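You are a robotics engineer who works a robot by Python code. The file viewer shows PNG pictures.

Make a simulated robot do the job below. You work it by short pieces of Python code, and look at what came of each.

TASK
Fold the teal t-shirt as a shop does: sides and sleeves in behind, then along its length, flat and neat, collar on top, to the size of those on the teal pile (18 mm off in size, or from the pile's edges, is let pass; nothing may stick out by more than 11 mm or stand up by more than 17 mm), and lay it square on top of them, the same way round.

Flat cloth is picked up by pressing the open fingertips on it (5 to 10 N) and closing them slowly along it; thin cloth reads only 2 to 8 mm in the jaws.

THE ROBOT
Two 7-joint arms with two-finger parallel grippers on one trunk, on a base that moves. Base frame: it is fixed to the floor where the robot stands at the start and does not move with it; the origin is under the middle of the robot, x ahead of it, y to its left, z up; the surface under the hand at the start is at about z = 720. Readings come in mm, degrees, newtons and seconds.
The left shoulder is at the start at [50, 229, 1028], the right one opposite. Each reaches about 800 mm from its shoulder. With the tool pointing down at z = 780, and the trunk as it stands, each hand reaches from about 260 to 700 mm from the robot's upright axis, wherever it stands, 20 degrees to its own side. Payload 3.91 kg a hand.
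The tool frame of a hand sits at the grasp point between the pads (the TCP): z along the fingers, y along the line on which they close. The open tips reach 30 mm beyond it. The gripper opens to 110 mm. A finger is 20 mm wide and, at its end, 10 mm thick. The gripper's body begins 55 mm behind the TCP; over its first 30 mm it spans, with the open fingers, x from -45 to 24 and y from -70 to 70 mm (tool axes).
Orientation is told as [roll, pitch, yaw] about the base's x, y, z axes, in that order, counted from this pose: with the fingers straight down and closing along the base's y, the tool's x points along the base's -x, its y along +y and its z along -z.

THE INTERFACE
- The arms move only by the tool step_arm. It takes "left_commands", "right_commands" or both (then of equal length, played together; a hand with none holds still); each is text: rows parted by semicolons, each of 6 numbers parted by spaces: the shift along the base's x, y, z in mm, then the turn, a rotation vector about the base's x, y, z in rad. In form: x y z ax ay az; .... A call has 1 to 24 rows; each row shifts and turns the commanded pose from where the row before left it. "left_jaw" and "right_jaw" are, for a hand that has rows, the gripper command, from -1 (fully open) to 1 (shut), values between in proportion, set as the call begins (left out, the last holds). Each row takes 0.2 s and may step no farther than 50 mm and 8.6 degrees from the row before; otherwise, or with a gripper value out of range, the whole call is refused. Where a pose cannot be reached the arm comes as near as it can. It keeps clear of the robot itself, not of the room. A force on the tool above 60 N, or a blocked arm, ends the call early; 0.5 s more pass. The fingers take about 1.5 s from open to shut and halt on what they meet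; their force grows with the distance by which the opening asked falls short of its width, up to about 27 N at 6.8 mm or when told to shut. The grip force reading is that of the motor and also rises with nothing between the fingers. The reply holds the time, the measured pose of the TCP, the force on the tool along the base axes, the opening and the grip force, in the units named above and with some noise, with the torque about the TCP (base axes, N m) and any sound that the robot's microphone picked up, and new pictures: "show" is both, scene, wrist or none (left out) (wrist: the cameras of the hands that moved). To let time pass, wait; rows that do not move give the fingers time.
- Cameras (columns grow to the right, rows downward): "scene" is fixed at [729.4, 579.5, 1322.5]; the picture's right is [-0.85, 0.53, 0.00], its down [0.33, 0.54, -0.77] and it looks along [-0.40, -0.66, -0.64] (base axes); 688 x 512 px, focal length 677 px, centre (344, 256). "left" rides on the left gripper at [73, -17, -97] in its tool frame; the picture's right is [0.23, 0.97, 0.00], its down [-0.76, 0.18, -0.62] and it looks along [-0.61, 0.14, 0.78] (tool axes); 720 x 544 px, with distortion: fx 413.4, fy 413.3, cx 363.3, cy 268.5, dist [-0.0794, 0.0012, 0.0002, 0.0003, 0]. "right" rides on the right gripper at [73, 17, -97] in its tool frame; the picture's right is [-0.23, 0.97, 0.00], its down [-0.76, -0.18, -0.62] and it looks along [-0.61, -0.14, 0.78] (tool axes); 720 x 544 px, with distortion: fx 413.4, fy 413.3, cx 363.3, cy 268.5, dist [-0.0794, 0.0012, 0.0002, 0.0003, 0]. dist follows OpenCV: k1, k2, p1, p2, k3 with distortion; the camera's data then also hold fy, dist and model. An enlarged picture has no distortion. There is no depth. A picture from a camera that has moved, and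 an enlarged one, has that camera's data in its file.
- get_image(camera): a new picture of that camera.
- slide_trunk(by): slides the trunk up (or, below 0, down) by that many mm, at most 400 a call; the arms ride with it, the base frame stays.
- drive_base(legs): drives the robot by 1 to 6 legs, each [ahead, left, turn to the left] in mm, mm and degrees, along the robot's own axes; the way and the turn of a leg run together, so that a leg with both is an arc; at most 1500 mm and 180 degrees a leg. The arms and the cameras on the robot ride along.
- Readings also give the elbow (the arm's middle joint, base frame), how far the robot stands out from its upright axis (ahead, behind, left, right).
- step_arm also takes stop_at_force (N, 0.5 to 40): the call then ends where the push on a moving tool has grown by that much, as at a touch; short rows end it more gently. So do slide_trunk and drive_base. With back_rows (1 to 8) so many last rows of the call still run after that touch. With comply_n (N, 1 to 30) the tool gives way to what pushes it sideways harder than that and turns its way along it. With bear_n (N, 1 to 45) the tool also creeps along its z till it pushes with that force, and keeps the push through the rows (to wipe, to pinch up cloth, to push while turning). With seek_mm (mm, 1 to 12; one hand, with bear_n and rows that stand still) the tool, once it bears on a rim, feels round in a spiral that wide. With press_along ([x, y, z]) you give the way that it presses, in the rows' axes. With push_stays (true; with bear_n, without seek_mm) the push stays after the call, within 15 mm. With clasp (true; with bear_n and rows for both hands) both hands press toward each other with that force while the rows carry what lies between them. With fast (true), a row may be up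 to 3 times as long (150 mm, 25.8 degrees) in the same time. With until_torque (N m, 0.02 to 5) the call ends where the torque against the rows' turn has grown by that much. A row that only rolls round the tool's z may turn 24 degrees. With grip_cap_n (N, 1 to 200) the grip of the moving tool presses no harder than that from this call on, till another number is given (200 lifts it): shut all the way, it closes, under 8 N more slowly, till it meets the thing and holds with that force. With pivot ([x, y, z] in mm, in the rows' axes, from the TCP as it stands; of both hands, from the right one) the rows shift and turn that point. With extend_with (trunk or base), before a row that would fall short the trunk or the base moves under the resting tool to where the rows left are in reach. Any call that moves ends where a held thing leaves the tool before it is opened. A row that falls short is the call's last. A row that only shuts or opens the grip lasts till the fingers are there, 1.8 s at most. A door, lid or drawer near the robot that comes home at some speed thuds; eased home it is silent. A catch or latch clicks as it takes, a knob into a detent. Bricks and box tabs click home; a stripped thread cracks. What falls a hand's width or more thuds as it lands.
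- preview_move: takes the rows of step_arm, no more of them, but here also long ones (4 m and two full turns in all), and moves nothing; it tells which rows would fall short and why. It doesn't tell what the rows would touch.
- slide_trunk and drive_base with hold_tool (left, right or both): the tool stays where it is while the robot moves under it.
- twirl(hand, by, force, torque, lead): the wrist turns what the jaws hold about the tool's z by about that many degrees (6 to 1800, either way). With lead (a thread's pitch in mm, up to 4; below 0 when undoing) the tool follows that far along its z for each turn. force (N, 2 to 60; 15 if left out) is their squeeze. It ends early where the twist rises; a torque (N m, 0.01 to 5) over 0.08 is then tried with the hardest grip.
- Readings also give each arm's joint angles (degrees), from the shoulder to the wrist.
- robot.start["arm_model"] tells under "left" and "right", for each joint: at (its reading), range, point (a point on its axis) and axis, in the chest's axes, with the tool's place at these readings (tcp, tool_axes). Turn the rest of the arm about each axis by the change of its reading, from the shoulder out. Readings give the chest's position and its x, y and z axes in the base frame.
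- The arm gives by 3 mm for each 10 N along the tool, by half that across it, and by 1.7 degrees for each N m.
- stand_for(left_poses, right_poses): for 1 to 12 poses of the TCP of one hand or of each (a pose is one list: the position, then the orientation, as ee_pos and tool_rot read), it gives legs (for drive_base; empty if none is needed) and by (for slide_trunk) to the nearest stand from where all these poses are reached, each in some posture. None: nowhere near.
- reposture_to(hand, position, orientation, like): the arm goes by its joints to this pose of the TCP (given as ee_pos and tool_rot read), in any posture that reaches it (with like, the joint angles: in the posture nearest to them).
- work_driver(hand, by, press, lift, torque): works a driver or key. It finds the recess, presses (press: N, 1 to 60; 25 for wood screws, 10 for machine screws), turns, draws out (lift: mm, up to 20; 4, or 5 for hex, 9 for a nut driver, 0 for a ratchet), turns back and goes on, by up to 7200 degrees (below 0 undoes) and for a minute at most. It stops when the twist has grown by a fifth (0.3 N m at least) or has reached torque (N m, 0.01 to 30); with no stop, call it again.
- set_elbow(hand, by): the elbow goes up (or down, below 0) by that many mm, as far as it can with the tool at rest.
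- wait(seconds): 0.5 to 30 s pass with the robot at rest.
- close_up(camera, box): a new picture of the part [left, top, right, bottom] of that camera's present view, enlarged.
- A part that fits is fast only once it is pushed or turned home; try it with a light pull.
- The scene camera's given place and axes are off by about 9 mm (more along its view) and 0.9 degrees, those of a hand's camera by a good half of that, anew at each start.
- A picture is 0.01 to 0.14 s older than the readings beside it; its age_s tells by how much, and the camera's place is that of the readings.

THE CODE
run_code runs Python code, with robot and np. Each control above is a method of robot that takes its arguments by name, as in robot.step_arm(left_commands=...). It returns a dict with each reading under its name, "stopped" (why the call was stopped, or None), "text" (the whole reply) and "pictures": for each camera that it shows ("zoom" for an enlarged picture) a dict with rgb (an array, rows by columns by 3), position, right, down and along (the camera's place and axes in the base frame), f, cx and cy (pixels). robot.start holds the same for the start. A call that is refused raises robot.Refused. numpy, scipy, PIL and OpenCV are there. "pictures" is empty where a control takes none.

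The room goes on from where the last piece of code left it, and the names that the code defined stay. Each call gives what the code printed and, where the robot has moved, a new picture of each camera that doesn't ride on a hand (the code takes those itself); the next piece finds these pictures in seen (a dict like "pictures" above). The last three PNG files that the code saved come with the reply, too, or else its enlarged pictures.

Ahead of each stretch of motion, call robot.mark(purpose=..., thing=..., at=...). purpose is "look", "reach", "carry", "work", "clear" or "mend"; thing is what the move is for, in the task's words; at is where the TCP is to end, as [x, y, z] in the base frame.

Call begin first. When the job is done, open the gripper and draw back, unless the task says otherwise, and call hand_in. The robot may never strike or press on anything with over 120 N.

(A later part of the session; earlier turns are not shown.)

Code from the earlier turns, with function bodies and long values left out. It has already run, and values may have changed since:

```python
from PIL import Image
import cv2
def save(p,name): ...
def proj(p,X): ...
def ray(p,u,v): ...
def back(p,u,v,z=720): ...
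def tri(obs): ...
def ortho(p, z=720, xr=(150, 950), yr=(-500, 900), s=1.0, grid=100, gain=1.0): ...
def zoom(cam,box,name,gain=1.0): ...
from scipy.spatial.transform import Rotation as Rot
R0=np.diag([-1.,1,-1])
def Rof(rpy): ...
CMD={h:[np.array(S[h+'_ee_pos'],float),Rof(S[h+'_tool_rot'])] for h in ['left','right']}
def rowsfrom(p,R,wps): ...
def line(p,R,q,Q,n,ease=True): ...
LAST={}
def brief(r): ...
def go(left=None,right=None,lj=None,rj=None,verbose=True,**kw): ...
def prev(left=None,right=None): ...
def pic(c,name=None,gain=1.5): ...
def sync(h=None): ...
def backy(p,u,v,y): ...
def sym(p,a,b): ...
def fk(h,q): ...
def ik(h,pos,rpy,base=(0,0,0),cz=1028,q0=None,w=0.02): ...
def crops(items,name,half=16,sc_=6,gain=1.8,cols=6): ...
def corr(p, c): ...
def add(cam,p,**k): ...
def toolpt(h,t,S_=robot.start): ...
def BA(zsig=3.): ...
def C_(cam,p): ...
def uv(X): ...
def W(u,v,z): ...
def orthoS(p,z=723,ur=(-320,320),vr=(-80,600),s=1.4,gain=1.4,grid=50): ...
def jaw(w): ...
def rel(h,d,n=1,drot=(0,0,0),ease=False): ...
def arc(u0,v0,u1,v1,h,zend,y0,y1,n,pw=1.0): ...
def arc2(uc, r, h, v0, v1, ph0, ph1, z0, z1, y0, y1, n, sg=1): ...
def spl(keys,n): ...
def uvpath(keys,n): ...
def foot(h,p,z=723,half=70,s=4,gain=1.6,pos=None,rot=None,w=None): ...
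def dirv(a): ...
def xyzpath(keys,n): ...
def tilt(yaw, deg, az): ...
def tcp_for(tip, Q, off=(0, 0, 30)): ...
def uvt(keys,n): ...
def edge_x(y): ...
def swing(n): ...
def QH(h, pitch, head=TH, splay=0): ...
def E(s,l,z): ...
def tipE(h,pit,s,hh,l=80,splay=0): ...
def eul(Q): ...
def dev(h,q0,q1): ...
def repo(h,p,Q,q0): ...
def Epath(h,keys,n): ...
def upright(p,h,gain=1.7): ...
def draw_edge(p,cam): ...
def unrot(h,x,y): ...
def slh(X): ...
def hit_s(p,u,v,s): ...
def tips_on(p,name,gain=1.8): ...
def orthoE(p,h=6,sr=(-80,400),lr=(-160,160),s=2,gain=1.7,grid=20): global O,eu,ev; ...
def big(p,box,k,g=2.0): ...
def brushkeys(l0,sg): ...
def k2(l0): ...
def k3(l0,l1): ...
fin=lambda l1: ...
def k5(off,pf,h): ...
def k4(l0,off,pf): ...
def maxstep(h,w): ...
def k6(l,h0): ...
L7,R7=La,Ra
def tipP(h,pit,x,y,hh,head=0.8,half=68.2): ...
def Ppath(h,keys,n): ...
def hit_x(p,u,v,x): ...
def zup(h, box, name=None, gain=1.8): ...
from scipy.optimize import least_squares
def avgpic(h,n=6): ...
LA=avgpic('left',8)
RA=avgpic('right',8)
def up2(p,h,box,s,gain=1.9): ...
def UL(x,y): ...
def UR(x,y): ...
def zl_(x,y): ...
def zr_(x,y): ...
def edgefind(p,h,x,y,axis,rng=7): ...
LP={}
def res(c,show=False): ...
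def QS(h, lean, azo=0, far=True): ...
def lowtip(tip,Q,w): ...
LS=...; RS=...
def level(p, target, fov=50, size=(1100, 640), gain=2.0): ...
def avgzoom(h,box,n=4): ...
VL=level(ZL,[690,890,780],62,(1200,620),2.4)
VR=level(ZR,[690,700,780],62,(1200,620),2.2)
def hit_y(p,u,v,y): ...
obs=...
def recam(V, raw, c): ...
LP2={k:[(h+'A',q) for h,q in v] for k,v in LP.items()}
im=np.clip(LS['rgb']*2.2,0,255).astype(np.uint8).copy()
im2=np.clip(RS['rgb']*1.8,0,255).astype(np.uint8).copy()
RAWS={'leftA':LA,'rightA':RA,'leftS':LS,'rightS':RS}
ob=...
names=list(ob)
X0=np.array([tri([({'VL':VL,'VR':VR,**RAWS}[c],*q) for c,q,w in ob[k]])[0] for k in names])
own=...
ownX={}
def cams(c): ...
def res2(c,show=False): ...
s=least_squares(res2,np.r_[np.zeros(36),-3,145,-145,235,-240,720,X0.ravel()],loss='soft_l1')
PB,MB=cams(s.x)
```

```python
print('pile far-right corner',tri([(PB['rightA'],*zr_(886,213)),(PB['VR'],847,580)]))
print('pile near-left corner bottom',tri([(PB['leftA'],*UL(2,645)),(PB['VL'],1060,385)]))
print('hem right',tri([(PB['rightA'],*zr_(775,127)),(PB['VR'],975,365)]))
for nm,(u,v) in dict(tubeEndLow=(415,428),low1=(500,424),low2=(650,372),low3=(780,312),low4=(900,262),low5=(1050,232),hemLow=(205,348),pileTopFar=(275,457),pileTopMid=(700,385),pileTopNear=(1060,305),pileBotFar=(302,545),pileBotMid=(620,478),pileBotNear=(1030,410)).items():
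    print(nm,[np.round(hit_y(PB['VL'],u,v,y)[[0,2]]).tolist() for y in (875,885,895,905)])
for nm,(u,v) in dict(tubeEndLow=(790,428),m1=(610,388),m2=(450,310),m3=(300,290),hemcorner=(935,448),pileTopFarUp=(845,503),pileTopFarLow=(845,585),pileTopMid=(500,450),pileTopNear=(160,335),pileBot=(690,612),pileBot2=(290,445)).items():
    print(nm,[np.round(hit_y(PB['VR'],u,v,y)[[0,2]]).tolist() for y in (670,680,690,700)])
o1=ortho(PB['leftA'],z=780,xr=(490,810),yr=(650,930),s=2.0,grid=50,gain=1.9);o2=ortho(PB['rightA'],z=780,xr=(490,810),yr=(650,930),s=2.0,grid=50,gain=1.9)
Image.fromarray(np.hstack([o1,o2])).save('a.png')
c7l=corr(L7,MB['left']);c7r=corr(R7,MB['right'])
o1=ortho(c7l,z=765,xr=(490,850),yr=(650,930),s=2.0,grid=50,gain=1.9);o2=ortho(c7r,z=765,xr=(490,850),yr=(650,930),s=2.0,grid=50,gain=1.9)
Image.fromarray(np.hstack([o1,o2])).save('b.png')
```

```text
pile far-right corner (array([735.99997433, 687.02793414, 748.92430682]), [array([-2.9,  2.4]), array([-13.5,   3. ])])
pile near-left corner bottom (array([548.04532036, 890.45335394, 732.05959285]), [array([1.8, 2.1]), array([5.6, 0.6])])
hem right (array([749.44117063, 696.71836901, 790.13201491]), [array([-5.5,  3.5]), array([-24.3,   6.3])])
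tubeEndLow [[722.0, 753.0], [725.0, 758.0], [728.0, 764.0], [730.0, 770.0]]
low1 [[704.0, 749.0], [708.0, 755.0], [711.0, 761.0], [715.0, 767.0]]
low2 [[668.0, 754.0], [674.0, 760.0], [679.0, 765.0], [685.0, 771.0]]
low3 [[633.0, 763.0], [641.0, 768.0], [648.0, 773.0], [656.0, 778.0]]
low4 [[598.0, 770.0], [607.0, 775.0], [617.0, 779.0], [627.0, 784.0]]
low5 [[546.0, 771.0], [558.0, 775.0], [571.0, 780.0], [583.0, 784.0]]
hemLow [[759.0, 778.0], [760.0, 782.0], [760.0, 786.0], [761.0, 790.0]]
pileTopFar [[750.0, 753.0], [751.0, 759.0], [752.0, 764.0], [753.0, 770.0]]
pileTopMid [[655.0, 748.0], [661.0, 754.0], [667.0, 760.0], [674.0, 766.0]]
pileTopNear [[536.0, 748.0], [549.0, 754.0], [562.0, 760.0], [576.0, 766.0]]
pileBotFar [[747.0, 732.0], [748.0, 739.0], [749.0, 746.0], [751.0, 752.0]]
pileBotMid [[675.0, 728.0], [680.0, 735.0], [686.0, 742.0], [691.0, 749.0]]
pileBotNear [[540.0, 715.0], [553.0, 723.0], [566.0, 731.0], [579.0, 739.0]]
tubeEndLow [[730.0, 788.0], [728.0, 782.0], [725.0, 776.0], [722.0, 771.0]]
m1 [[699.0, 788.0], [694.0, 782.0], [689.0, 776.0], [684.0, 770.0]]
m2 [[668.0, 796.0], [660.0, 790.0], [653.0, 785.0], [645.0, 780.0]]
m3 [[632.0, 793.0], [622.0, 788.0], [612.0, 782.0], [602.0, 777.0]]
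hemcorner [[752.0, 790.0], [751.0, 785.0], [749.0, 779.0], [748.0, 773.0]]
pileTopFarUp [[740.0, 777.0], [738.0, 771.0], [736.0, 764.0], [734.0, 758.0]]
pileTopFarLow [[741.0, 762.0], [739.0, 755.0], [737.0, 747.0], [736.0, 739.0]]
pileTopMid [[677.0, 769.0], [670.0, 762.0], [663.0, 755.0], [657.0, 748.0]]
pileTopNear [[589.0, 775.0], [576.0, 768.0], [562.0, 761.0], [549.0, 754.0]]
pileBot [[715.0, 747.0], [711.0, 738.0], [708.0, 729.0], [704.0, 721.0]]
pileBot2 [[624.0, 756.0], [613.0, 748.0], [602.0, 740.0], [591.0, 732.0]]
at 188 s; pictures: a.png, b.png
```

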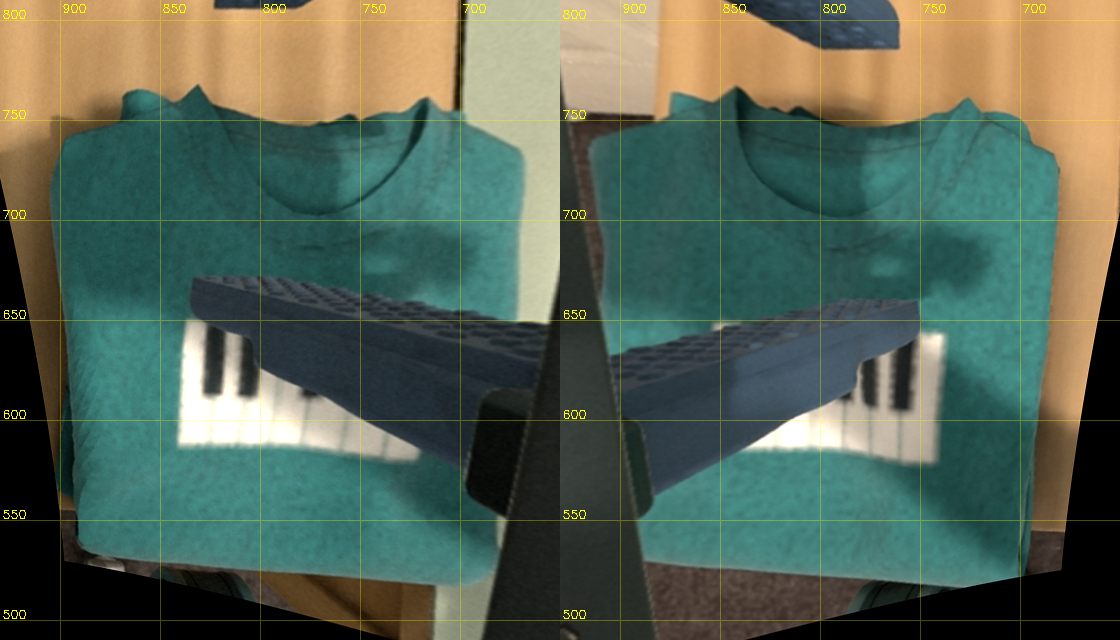

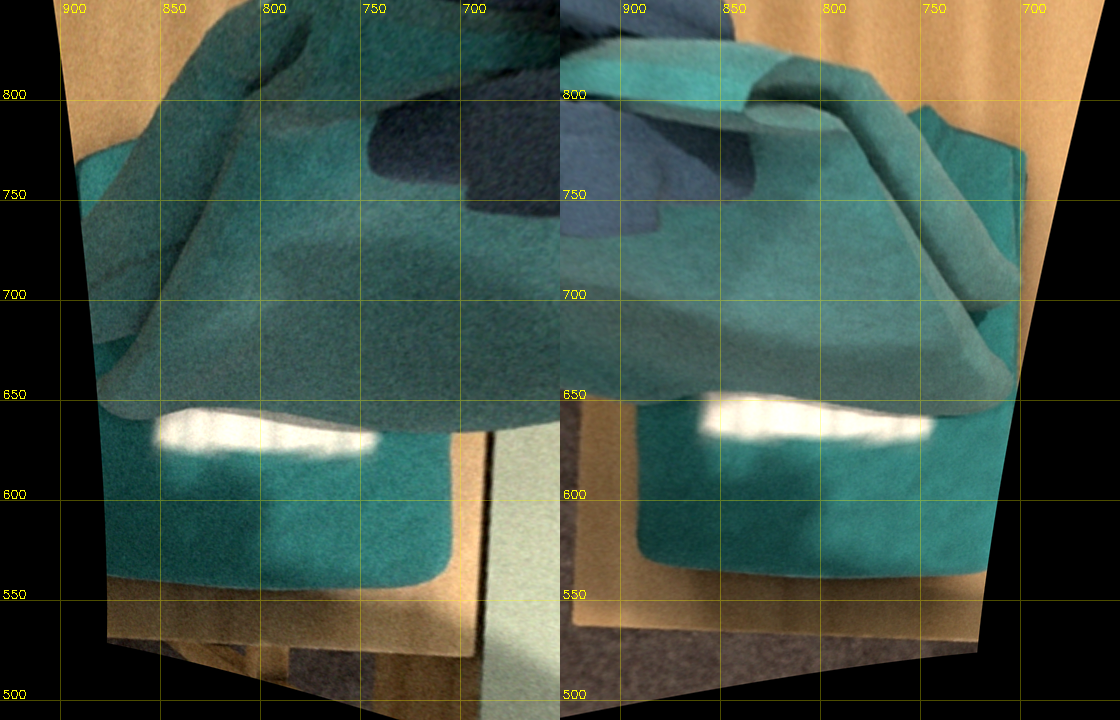

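```python
def padtip(tip,Q,w):
    M=Q.as_matrix()@R0; sg=-np.sign(M[2,1])
    return np.array(tip,float)-M@np.array([0,sg*w/2,30])
def SP(h,x,y,z,lean=72,azo=0,w=44):
    Q=QS(h,lean,azo,True); return padtip([x,y,z],Q,w),Q
def curpad(h):
    w=LAST[h+'_gripper_width']; c=[toolpt(h,[0,s*w/2,30],LAST) for s in (1,-1)]; return min(c,key=lambda a:a[2])
def sideview(h,name,fov=62,tgt=None,gain=2.3):
    Z=avgzoom(h,[120,0,600,362] if h=='left' else [130,0,610,362],3)
    Z=dict(Z); raw=robot.get_image(camera=h)['pictures'][h]; Z=recam(Z,raw,MB[h])
    V=level(Z,tgt if tgt is not None else curpad(h)+[0,0,8],fov,(1200,700),gain); Image.fromarray(V['rgb']).save(name); return V
print(curpad('left'),LAST['left_joint angles'])
w1=line(*CMD['left'],*SP('left',703,920,779),6)+[SP('left',703,y,779) for y in (912,904,897,892)]
t=prev(w1);print(t)
if 'every row' in t:
    robot.mark(purpose='mend',thing="left side fold of the teal t-shirt",at=[float(v) for v in w1[-1][0]])
    r=go(w1,None,lj=jaw(44)); print(curpad('left'),LAST['left_joint angles'])
    V1=sideview('left','a.png',70); V2=sideview('right','b.png',50,[700,830,790])
```

```text
[699.12911048 952.31919268 786.08333981] [59.8, 26.9, -39.1, 47.9, 107.9, -86.8, -172.2]
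left hand would fall short: row 3, 4, 5 (row 3: joint 7 at its end (1 is at the shoulder); short by 6.0 mm and 2.0 degrees; another posture of the arm reaches the last pose; with extend_with the robot looks for a place from which the rows are in reach)
at 188 s; pictures: scene
```

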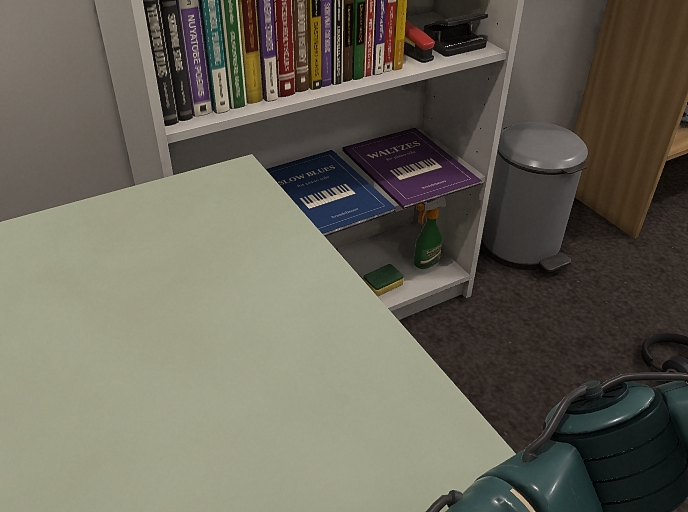

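```python
def SP(h,x,y,z,lean=72,azo=0,w=44,roll=5):
    Q=QS(h,lean,azo,True); M=Q.as_matrix()@R0
    Q=Rot.from_rotvec(M[:,2]*np.radians(roll)*(-1 if h=='left' else 1))*Q
    return padtip([x,y,z],Q,w),Q
for roll in [5,-5]:
    print(roll,ik('left',*SP('left',703,900,779,roll=roll),base=(98.9,794.3,0.2),cz=1031,q0=LAST['left_joint angles']))
w1=line(*CMD['left'],*SP('left',703,920,779),7)+[SP('left',703,y,779) for y in (912,904,897,892)]
t=prev(w1);print(t)
if 'every row' in t:
    robot.mark(purpose='mend',thing="left side fold of the teal t-shirt",at=[float(v) for v in w1[-1][0]])
    r=go(w1,None,lj=jaw(44)); print(curpad('left'),LAST['left_joint angles'])
    V1=sideview('left','a.png',70); V2=sideview('right','b.png',50,[700,830,790])
```

```text
5 (array([  54.,   14.,  -18.,   41.,   95.,  -91., -172.]), 0.3, array([ 404., 1096.,  871.]))
-5 (array([  49.,   15.,  -14.,   53.,   90.,  -90., -172.]), 18.3, array([ 387., 1099.,  847.]))
left hand would fall short: row 7 (row 7: joint 7 at its end (1 is at the shoulder); short by 3.0 mm and 1.0 degrees; another posture of the arm reaches the last pose; with extend_with the robot looks for a place from which the rows are in reach)
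at 188 s; pictures: scene
```

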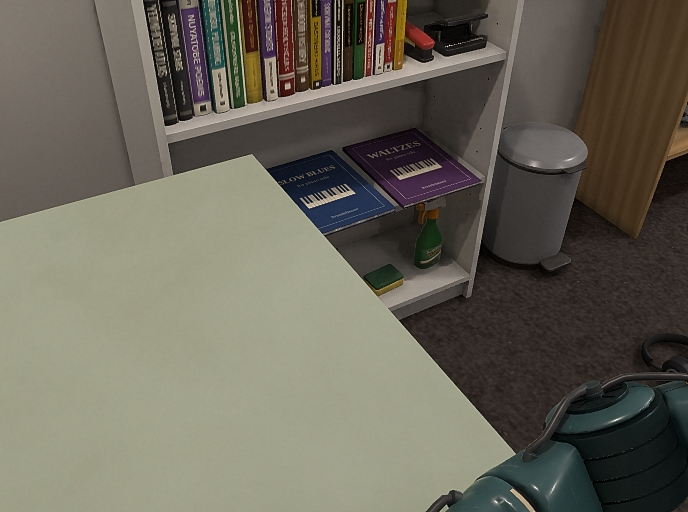

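```python
for lean,azo,roll in [(70,0,8),(70,0,11),(68,0,7),(70,12,6),(70,-12,6),(70,15,9)]:
    kw=dict(lean=lean,azo=azo,roll=roll)
    w1=line(*CMD['left'],*SP('left',703,920,779,**kw),7)+[SP('left',703,y,779,**kw) for y in (912,904,897,892,880,868)]+[SP('left',x,870,780,**kw) for x in (680,650,620,660,700,740,770)]
    print(lean,azo,roll,prev(w1)[:110],ik('left',*w1[12],base=(98.9,794.3,0.2),cz=1031,q0=LAST['left_joint angles'])[0])
```

```text
70 0 8 left hand would fall short: row 19, 20 (row 19: joint 7 at its end (1 is at the shoulder); short by 16.0 mm an [  58.   18.  -38.   44.  110.  -81. -167.]
70 0 11 left hand would fall short: row 19, 20 (row 19: joint 7 at its end (1 is at the shoulder); short by 11.0 mm an [  58.   18.  -38.   43.  110.  -81. -165.]
68 0 7 left hand would fall short: row 19, 20 (row 19: joint 7 at its end (1 is at the shoulder); short by 15.0 mm an [  58.   18.  -39.   45.  109.  -80. -167.]
70 12 6 every row is in reach [  49.   24.  -37.   63.  106.  -65. -156.]
70 -12 6 left hand would fall short: row 2, 3, 4, 5, 6, 19, 20 (row 2: joint 7 at its end (1 is at the shoulder); short [  60.    9.  -20.   35.   90.  -96. -172.]
70 15 9 every row is in reach [  47.   25.  -37.   67.  105.  -62. -150.]
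at 188 s; pictures: scene
```

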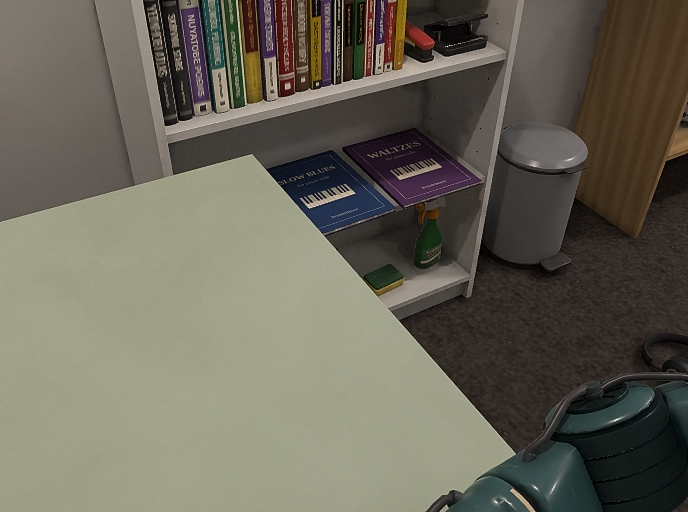

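```python
KL=dict(lean=70,azo=12,roll=4)
w1=line(*CMD['left'],*SP('left',703,920,779,**KL),7)+[SP('left',703,y,779,**KL) for y in (912,904,897,891)]
t=prev(w1);print(t)
if 'every row' in t:
    robot.mark(purpose='mend',thing="left side fold of the teal t-shirt",at=[float(v) for v in w1[-1][0]])
    r=go(w1,None,lj=jaw(44)); print(curpad('left'),LAST['left_joint angles'])
    V1=sideview('left','a.png',70); V2=sideview('right','b.png',50,[700,830,790])
```

```text
every row is in reach
t=190.5 stopped=None
 left pos [699.4 911.3 809.9] rot [  69.9   -3.8 -166.7] F [ 0.4  5.  -1. ] w 43.9 gf 0.2
 right pos [699.4 630.3 826.3] rot [ -62.    -0.1 -179.8] F [-1.  -1.7 -0.4] w 59.8 gf 0.1
[702.15139532 890.75234935 779.04507533] [48.8, 27.3, -37.2, 63.0, 109.4, -66.5, -159.6]
at 191 s; pictures: scene, a.png, b.png
```

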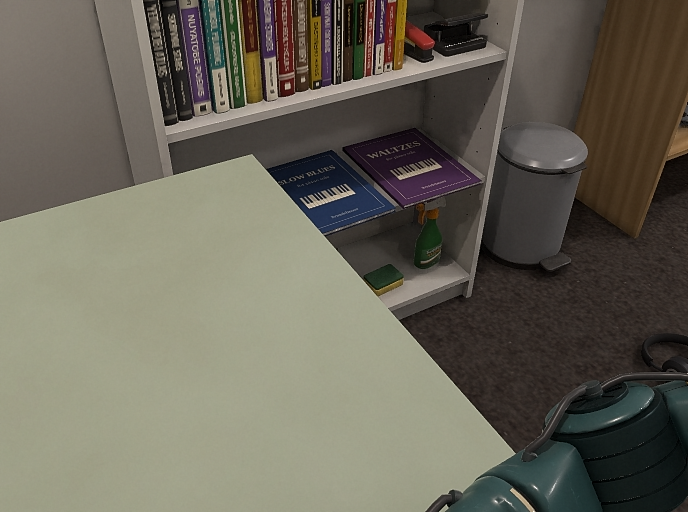

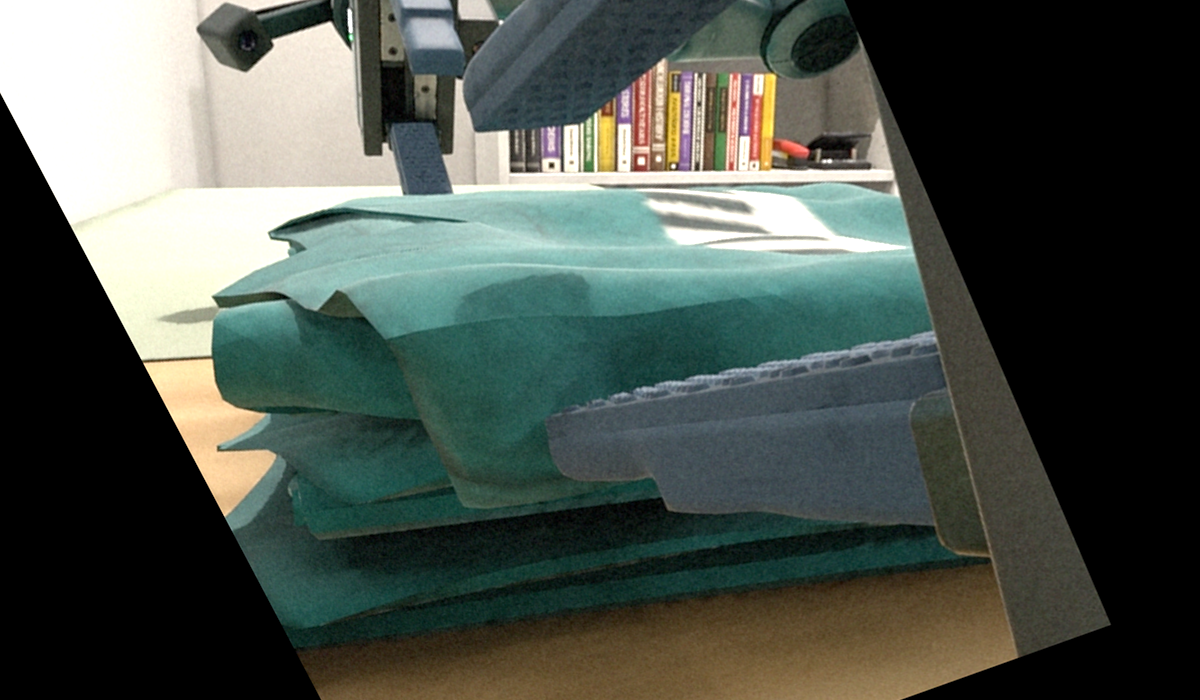

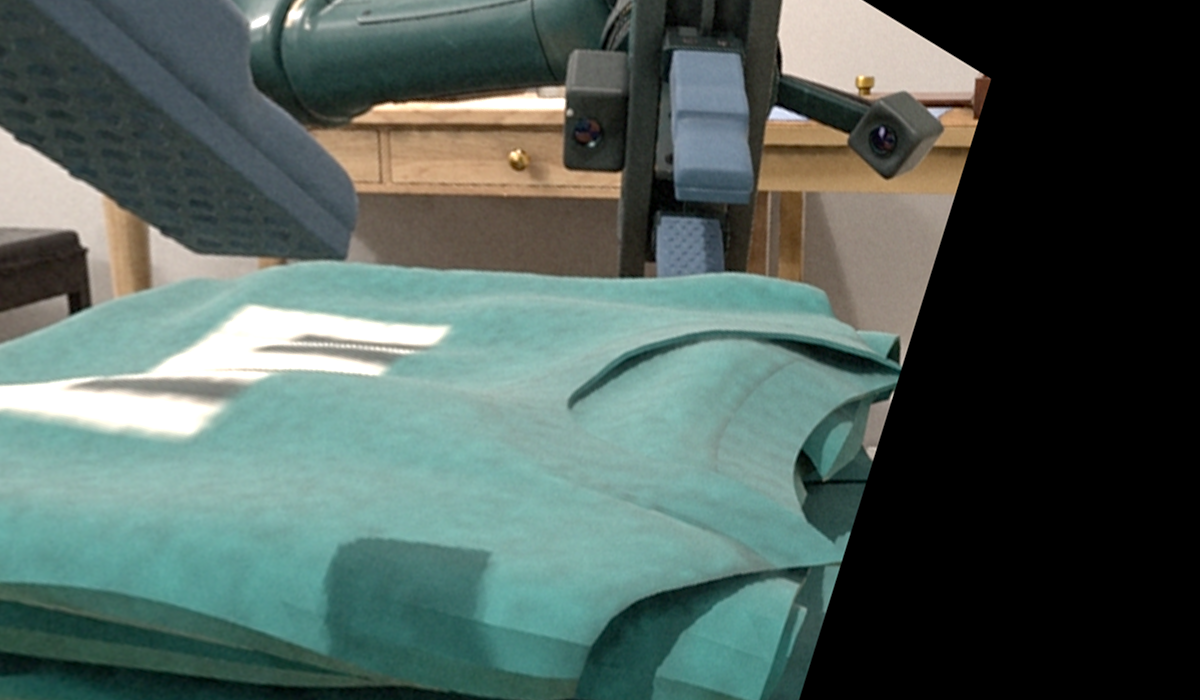

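```python
w1=[SP('left',703,y,z,**KL) for y,z in ((886,779),(881,780),(876,781),(872,782))]
r=go(w1,None); print(curpad('left'))
V1=sideview('left','a.png',70); V2=sideview('right','b.png',50,[700,830,790])
```

```text
t=191.8 stopped=None
 left pos [699.4 892.6 813.2] rot [  69.9   -3.8 -166.7] F [ 0.   6.  -0.1] w 43.9 gf 0.1
 right pos [699.4 630.4 826.4] rot [ -62.    -0.1 -179.8] F [-1.1 -1.8 -0.2] w 59.8 gf 0.1
[702.15139532 872.05234935 782.34507533]
at 192 s; pictures: scene, a.png, b.png
```

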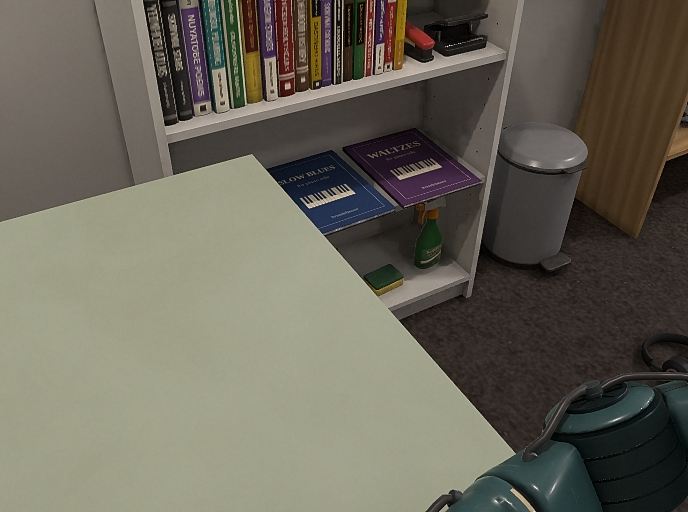

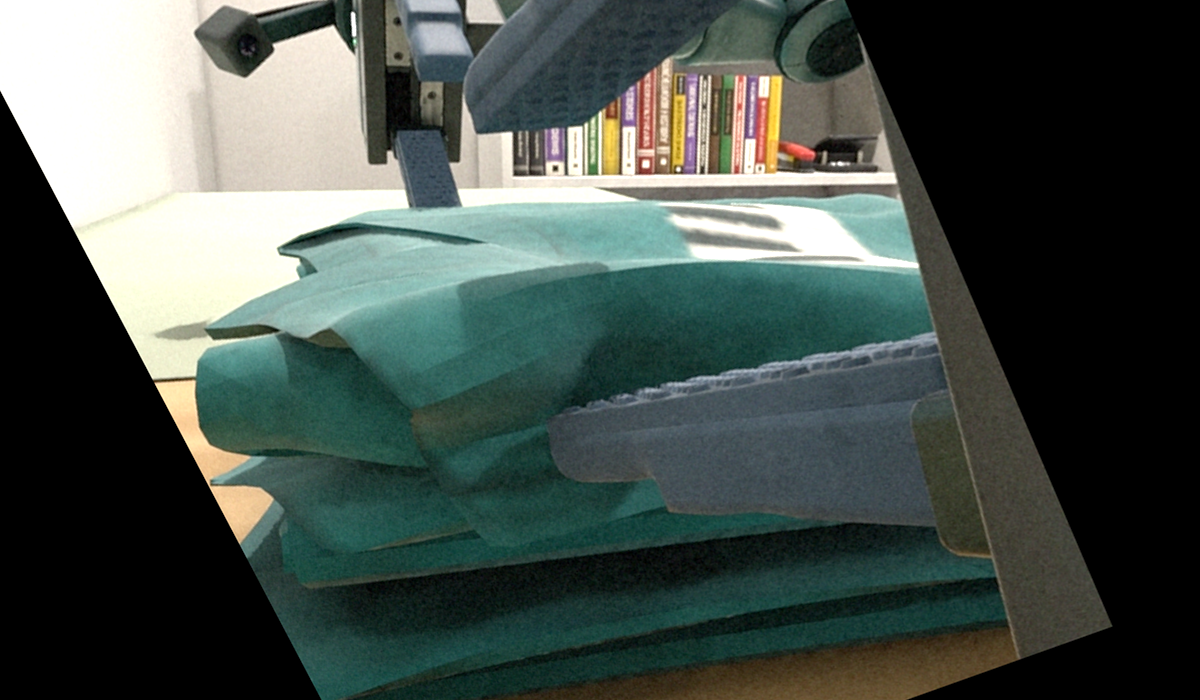

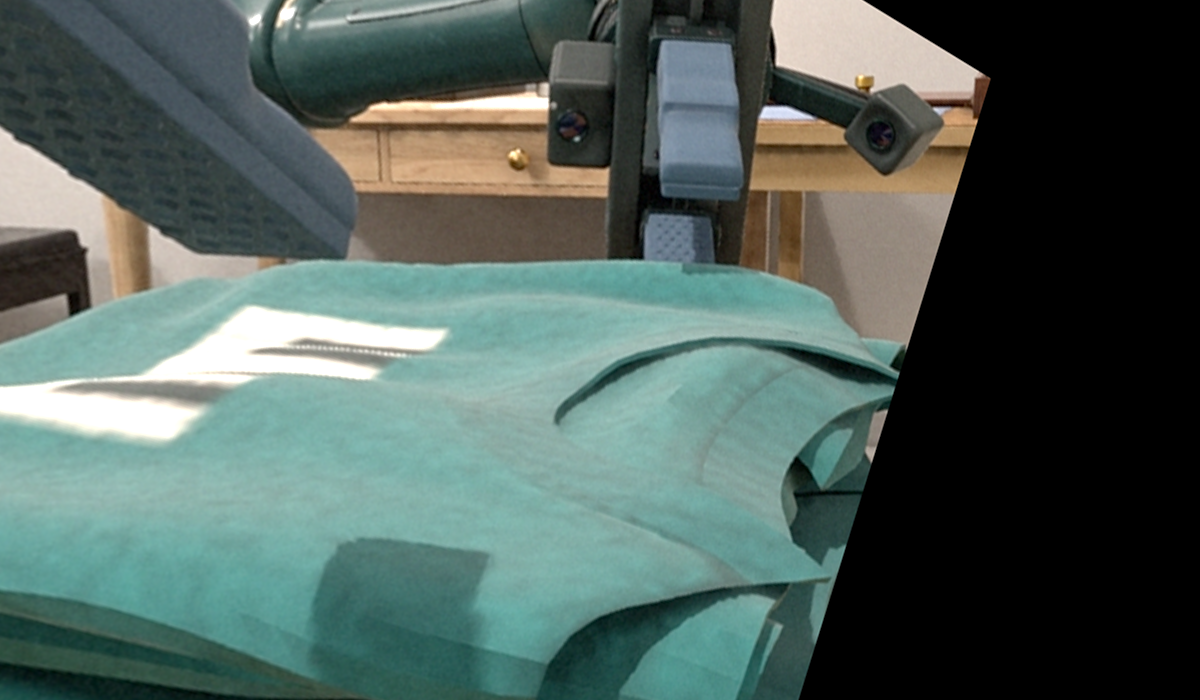

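```python
print('neckR',tri([(V1,278,250),(V2,828,579)]))
print('neckL',tri([(V1,206,331),(V2,905,385)]))
print('prTR',tri([(V1,662,207),(V2,172,440)]),'prTL',tri([(V1,690,255),(V2,447,329)]))
V3=sideview('right','a.png',62,[690,700,780],2.2)
V4=sideview('left','b.png',40,[725,880,780],2.4)
```

```text
neckR (array([757.88261838, 712.11689722, 787.86312448]), [array([-15.2,   1.1]), array([-31.2,  -3.4])])
neckL (array([767.80469968, 820.17938004, 787.5181744 ]), [array([-22.6,  -3.1]), array([-17.9,   3.3])])
prTR (array([638.8219193 , 740.07534234, 795.61082769]), [array([-6.5, 15. ]), array([-10.5, -25.9])]) prTL (array([664.14243034, 821.14460302, 796.03831127]), [array([-1.7,  3.7]), array([-1.5, -3.4])])
at 192 s; pictures: a.png, b.png
```

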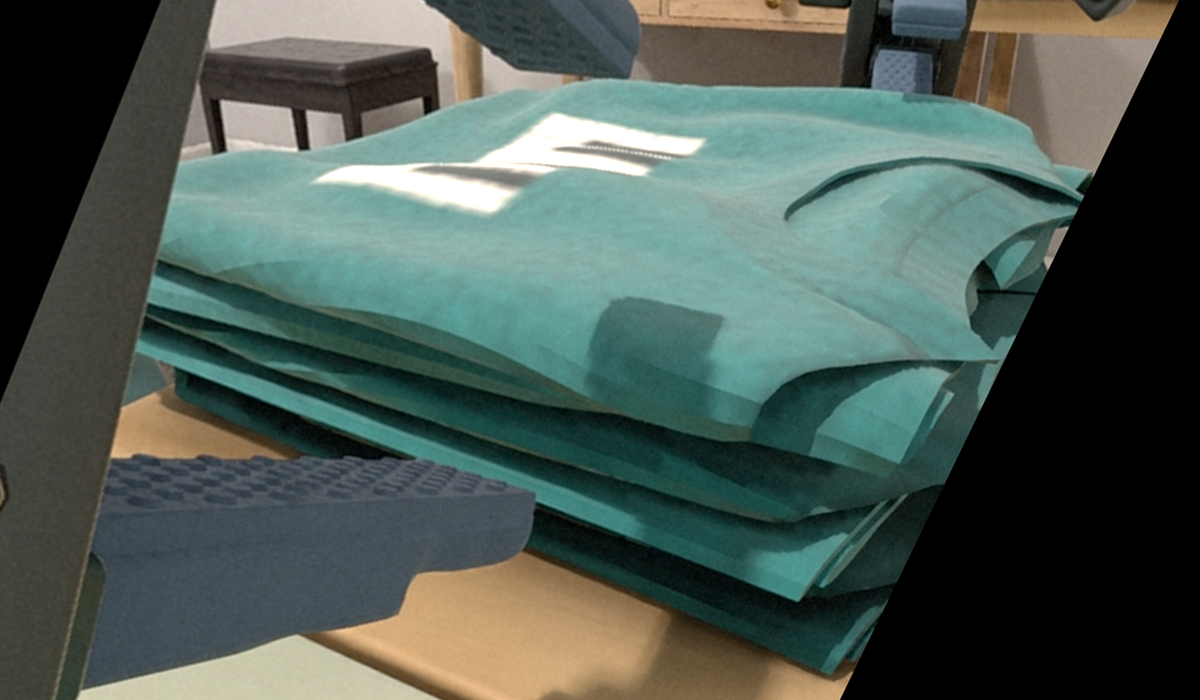

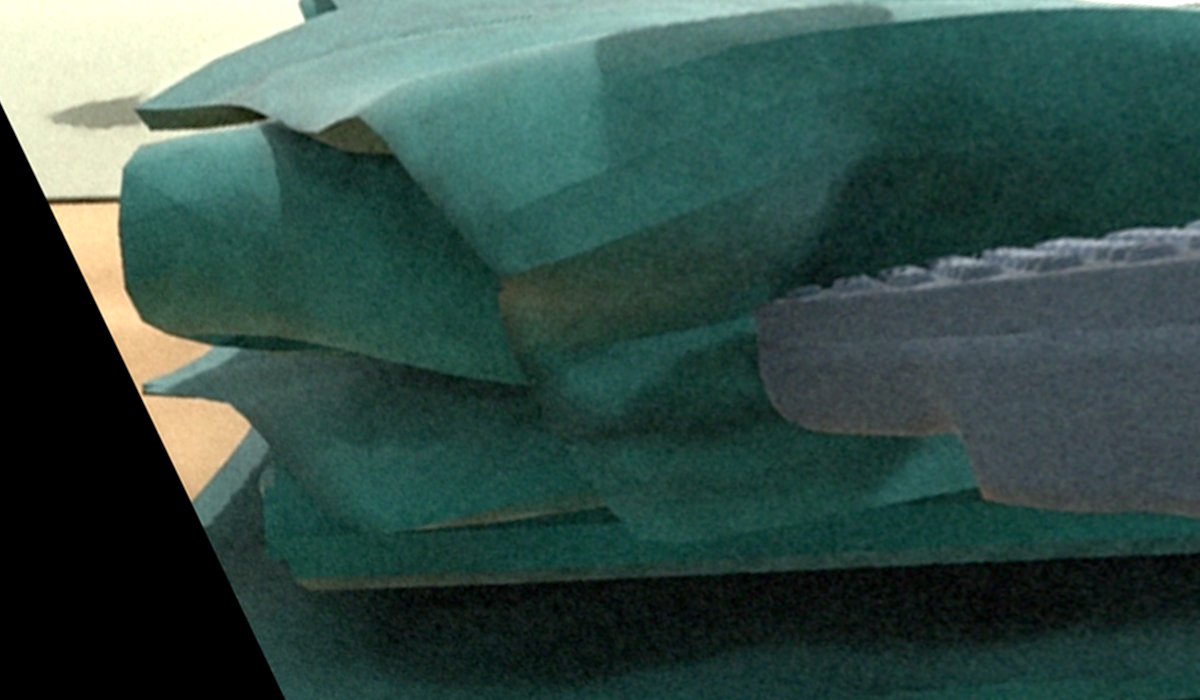

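```python
w1=[SP('left',703,y,z,**KL) for y,z in ((872.5,786),(872,790),(868,792),(863,792),(858,792))]
r=go(w1,None); print(curpad('left'))
V1=sideview('left','a.png',70); V3=sideview('right','b.png',62,[690,700,780],2.2)
```

```text
t=193.4 stopped=None
 left pos [698.9 878.7 823.3] rot [  69.9   -3.8 -166.7] F [ 0.2  4.9 -0.6] w 43.9 gf 0.0
 right pos [699.4 630.3 826.4] rot [ -62.    -0.1 -179.8] F [-1.1 -1.6 -0.3] w 59.8 gf 0.1
[701.65139532 858.15234935 792.44507533]
at 193 s; pictures: scene, a.png, b.png
```

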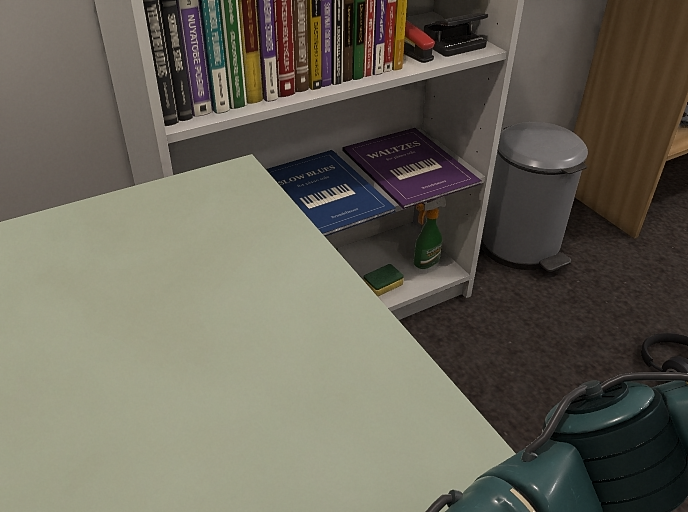

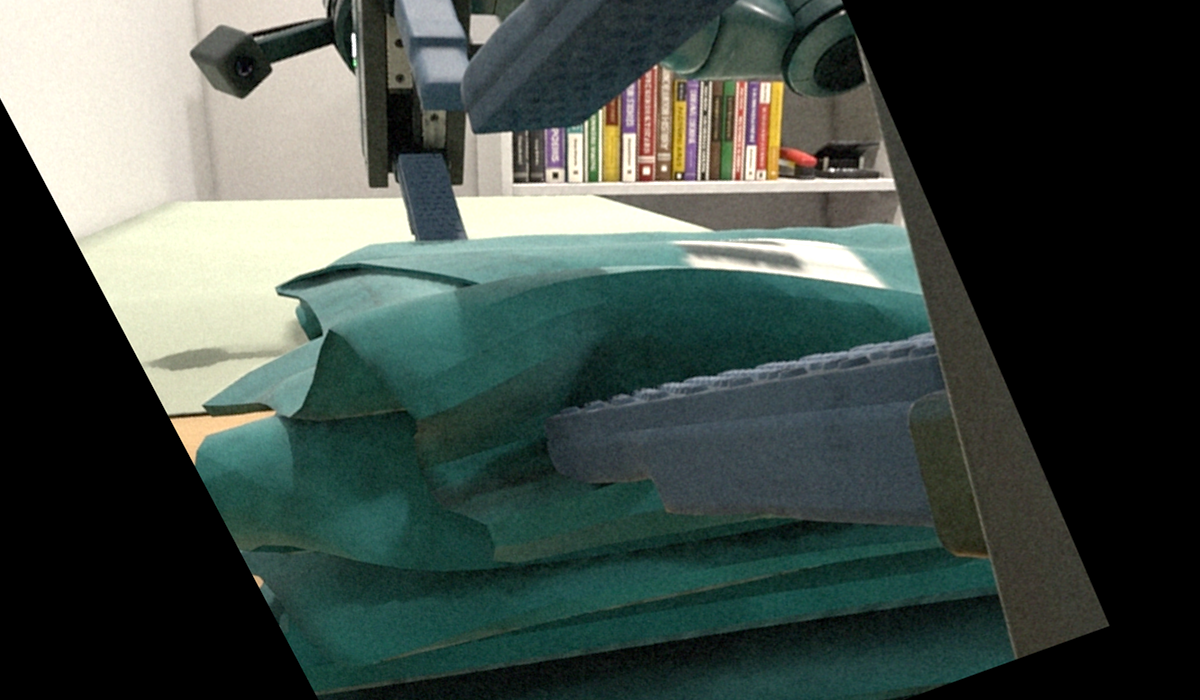

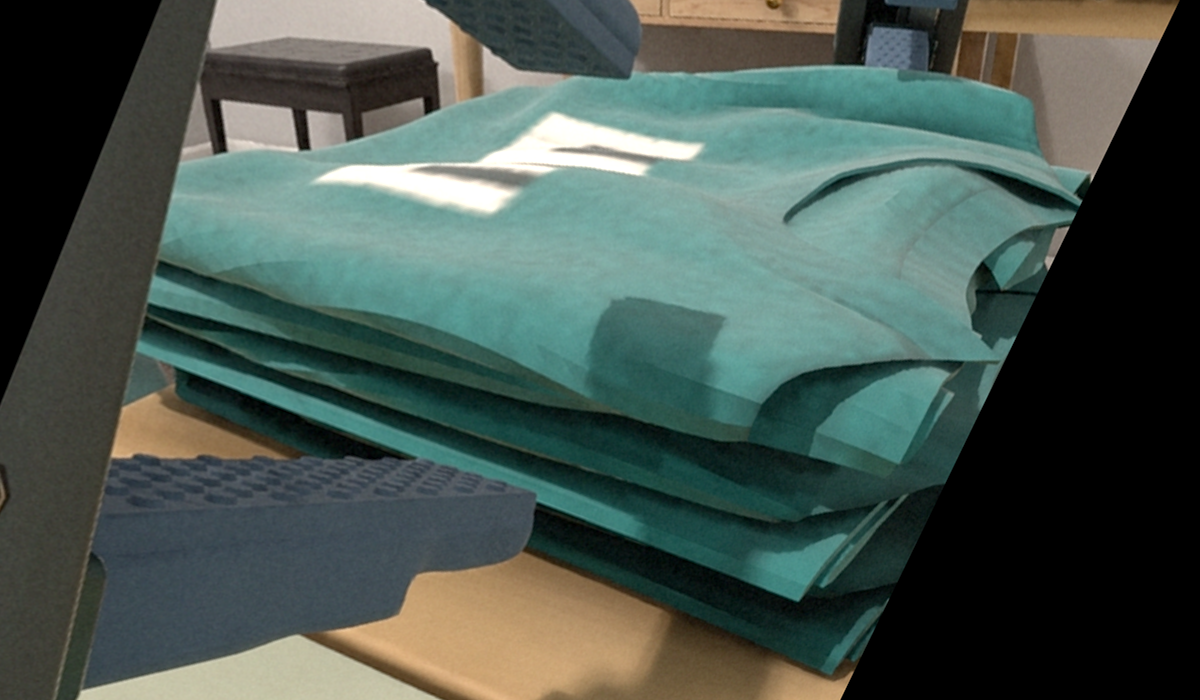

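```python
def hitx(p,u,v,x):
    d=ray(p,u,v); return p['position']+d*(x-p['position'][0])/d[0]
print('ridge end peak',tri([(V1,330,330),(V3,1031,100)]))
print('ridge end foot',tri([(V1,292,417),(V3,1040,150)]))
print('neckL',tri([(V1,204,407),(V3,1082,203)]))
print('neckR',tri([(V1,277,290),(V3,997,361)]))
for nm,(u,v) in dict(top=(600,268),lobeEnd=(415,415),dentEnd=(430,480),noseEnd=(495,555),pileTopLeaf=(500,612),pileLeaf2=(500,657),lowhalf=(420,565)).items():
    print(nm,[np.round(hit_y(V1,u,v,y)[[0,2]]).tolist() for y in (845,855,865,875)])
print([np.round(hit_y(V3,900,68,y)[[0,2]]).tolist() for y in (835,845,855,865)], V1['position'],V3['position'])
V4=sideview('left','b.png',45,[715,865,790],2.6)
```

```text
ridge end peak (array([746.1198801 , 866.10658021, 807.38069886]), [array([-35.7,   9.6]), array([-15.5,  -4.3])])
ridge end foot (array([751.79605109, 857.21766801, 793.98320252]), [array([-31.8,   4.3]), array([-15.3,  -1.8])])
neckL (array([766.52982724, 823.60578234, 787.61918834]), [array([-23.4,  -1.8]), array([-15.5,   1.3])])
neckR (array([757.78554155, 712.03712901, 787.88301533]), [array([-16.4,   1.4]), array([-27. ,  -5.1])])
top [[697.0, 811.0], [701.0, 813.0], [704.0, 814.0], [707.0, 816.0]]
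lobeEnd [[729.0, 789.0], [730.0, 792.0], [731.0, 795.0], [732.0, 798.0]]
dentEnd [[727.0, 777.0], [728.0, 781.0], [730.0, 785.0], [731.0, 789.0]]
noseEnd [[717.0, 761.0], [719.0, 767.0], [721.0, 772.0], [723.0, 777.0]]
pileTopLeaf [[716.0, 750.0], [718.0, 756.0], [720.0, 762.0], [722.0, 768.0]]
pileLeaf2 [[716.0, 741.0], [718.0, 748.0], [720.0, 755.0], [722.0, 761.0]]
lowhalf [[730.0, 762.0], [731.0, 767.0], [732.0, 772.0], [733.0, 777.0]]
[[717.0, 818.0], [715.0, 816.0], [713.0, 815.0], [711.0, 813.0]] [743.5008     980.82122527 833.27651242] [771.27815164 538.26201064 863.17027168]
at 193 s; pictures: b.png
```

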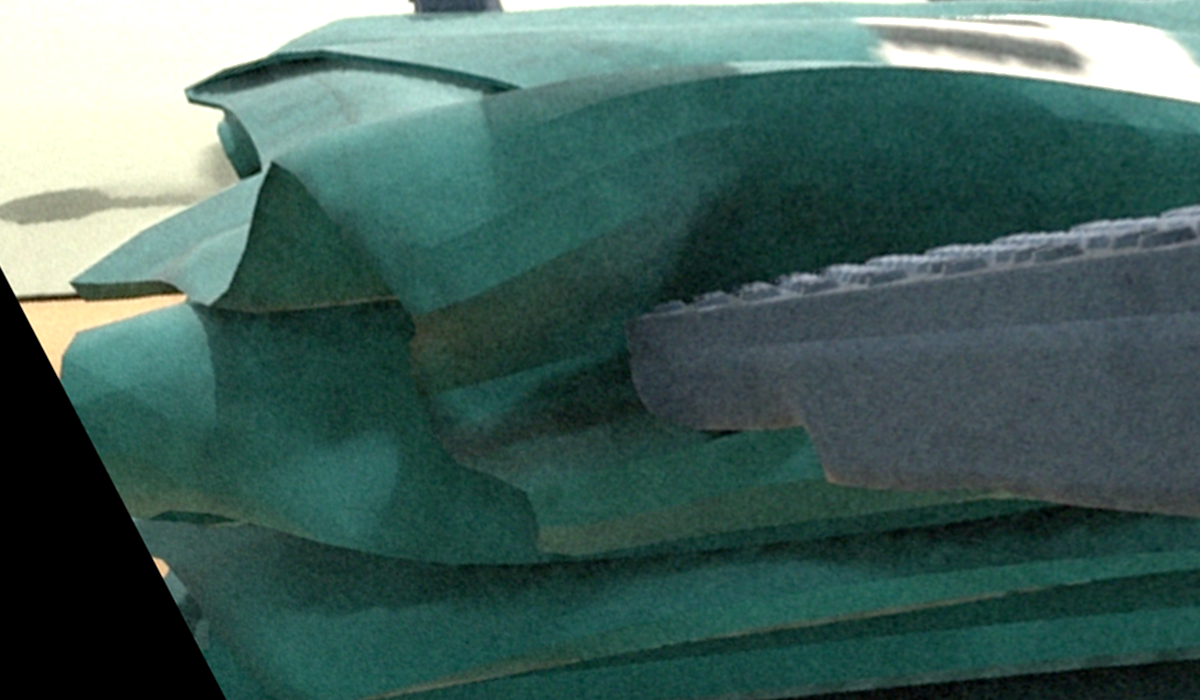

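```python
w1=[SP('left',703,858,792,lean=l,azo=12,roll=4) for l in (64,57,50,45)]
w2=[SP('left',703,858,792,lean=45,azo=12,roll=4,w=w_) for w_ in (26,12,6,6)]
w3=[SP('left',703,y,z,lean=l,azo=12,roll=4,w=6) for y,z,l in ((858,791,52),(858,790,59),(858,790,66),(858,789,72))]
t=prev(w1+w2+w3);print(t)
if 'every row' in t:
    go(w1,None); V0=sideview('left','a.png',70)
    go(w2,None,lj=1.0); print(curpad('left'))
    V1=sideview('left','b.png',70); V3=sideview('right','c.png',50,[700,800,790],2.2)
```

```text
every row is in reach
t=194.7 stopped=None
 left pos [702.2 864.7 828.8] rot [  44.8   -2.8 -165.2] F [-0.1  3.4  0. ] w 43.9 gf 0.1
 right pos [699.4 630.5 826.3] rot [ -62.    -0.1 -179.8] F [-1.2 -1.9 -0.2] w 59.8 gf 0.1
t=195.9 stopped=None
 left pos [697.8 876.9 815. ] rot [  44.8   -2.8 -165.2] F [-0.1  2.9  0. ] w 4.0 gf 27.2
 right pos [699.4 630.3 826.3] rot [ -62.    -0.1 -179.8] F [-1.1 -1.8 -0.2] w 59.8 gf 0.0
[701.76543083 857.55113798 792.33070586]
at 197 s; pictures: scene, a.png, b.png, c.png
```

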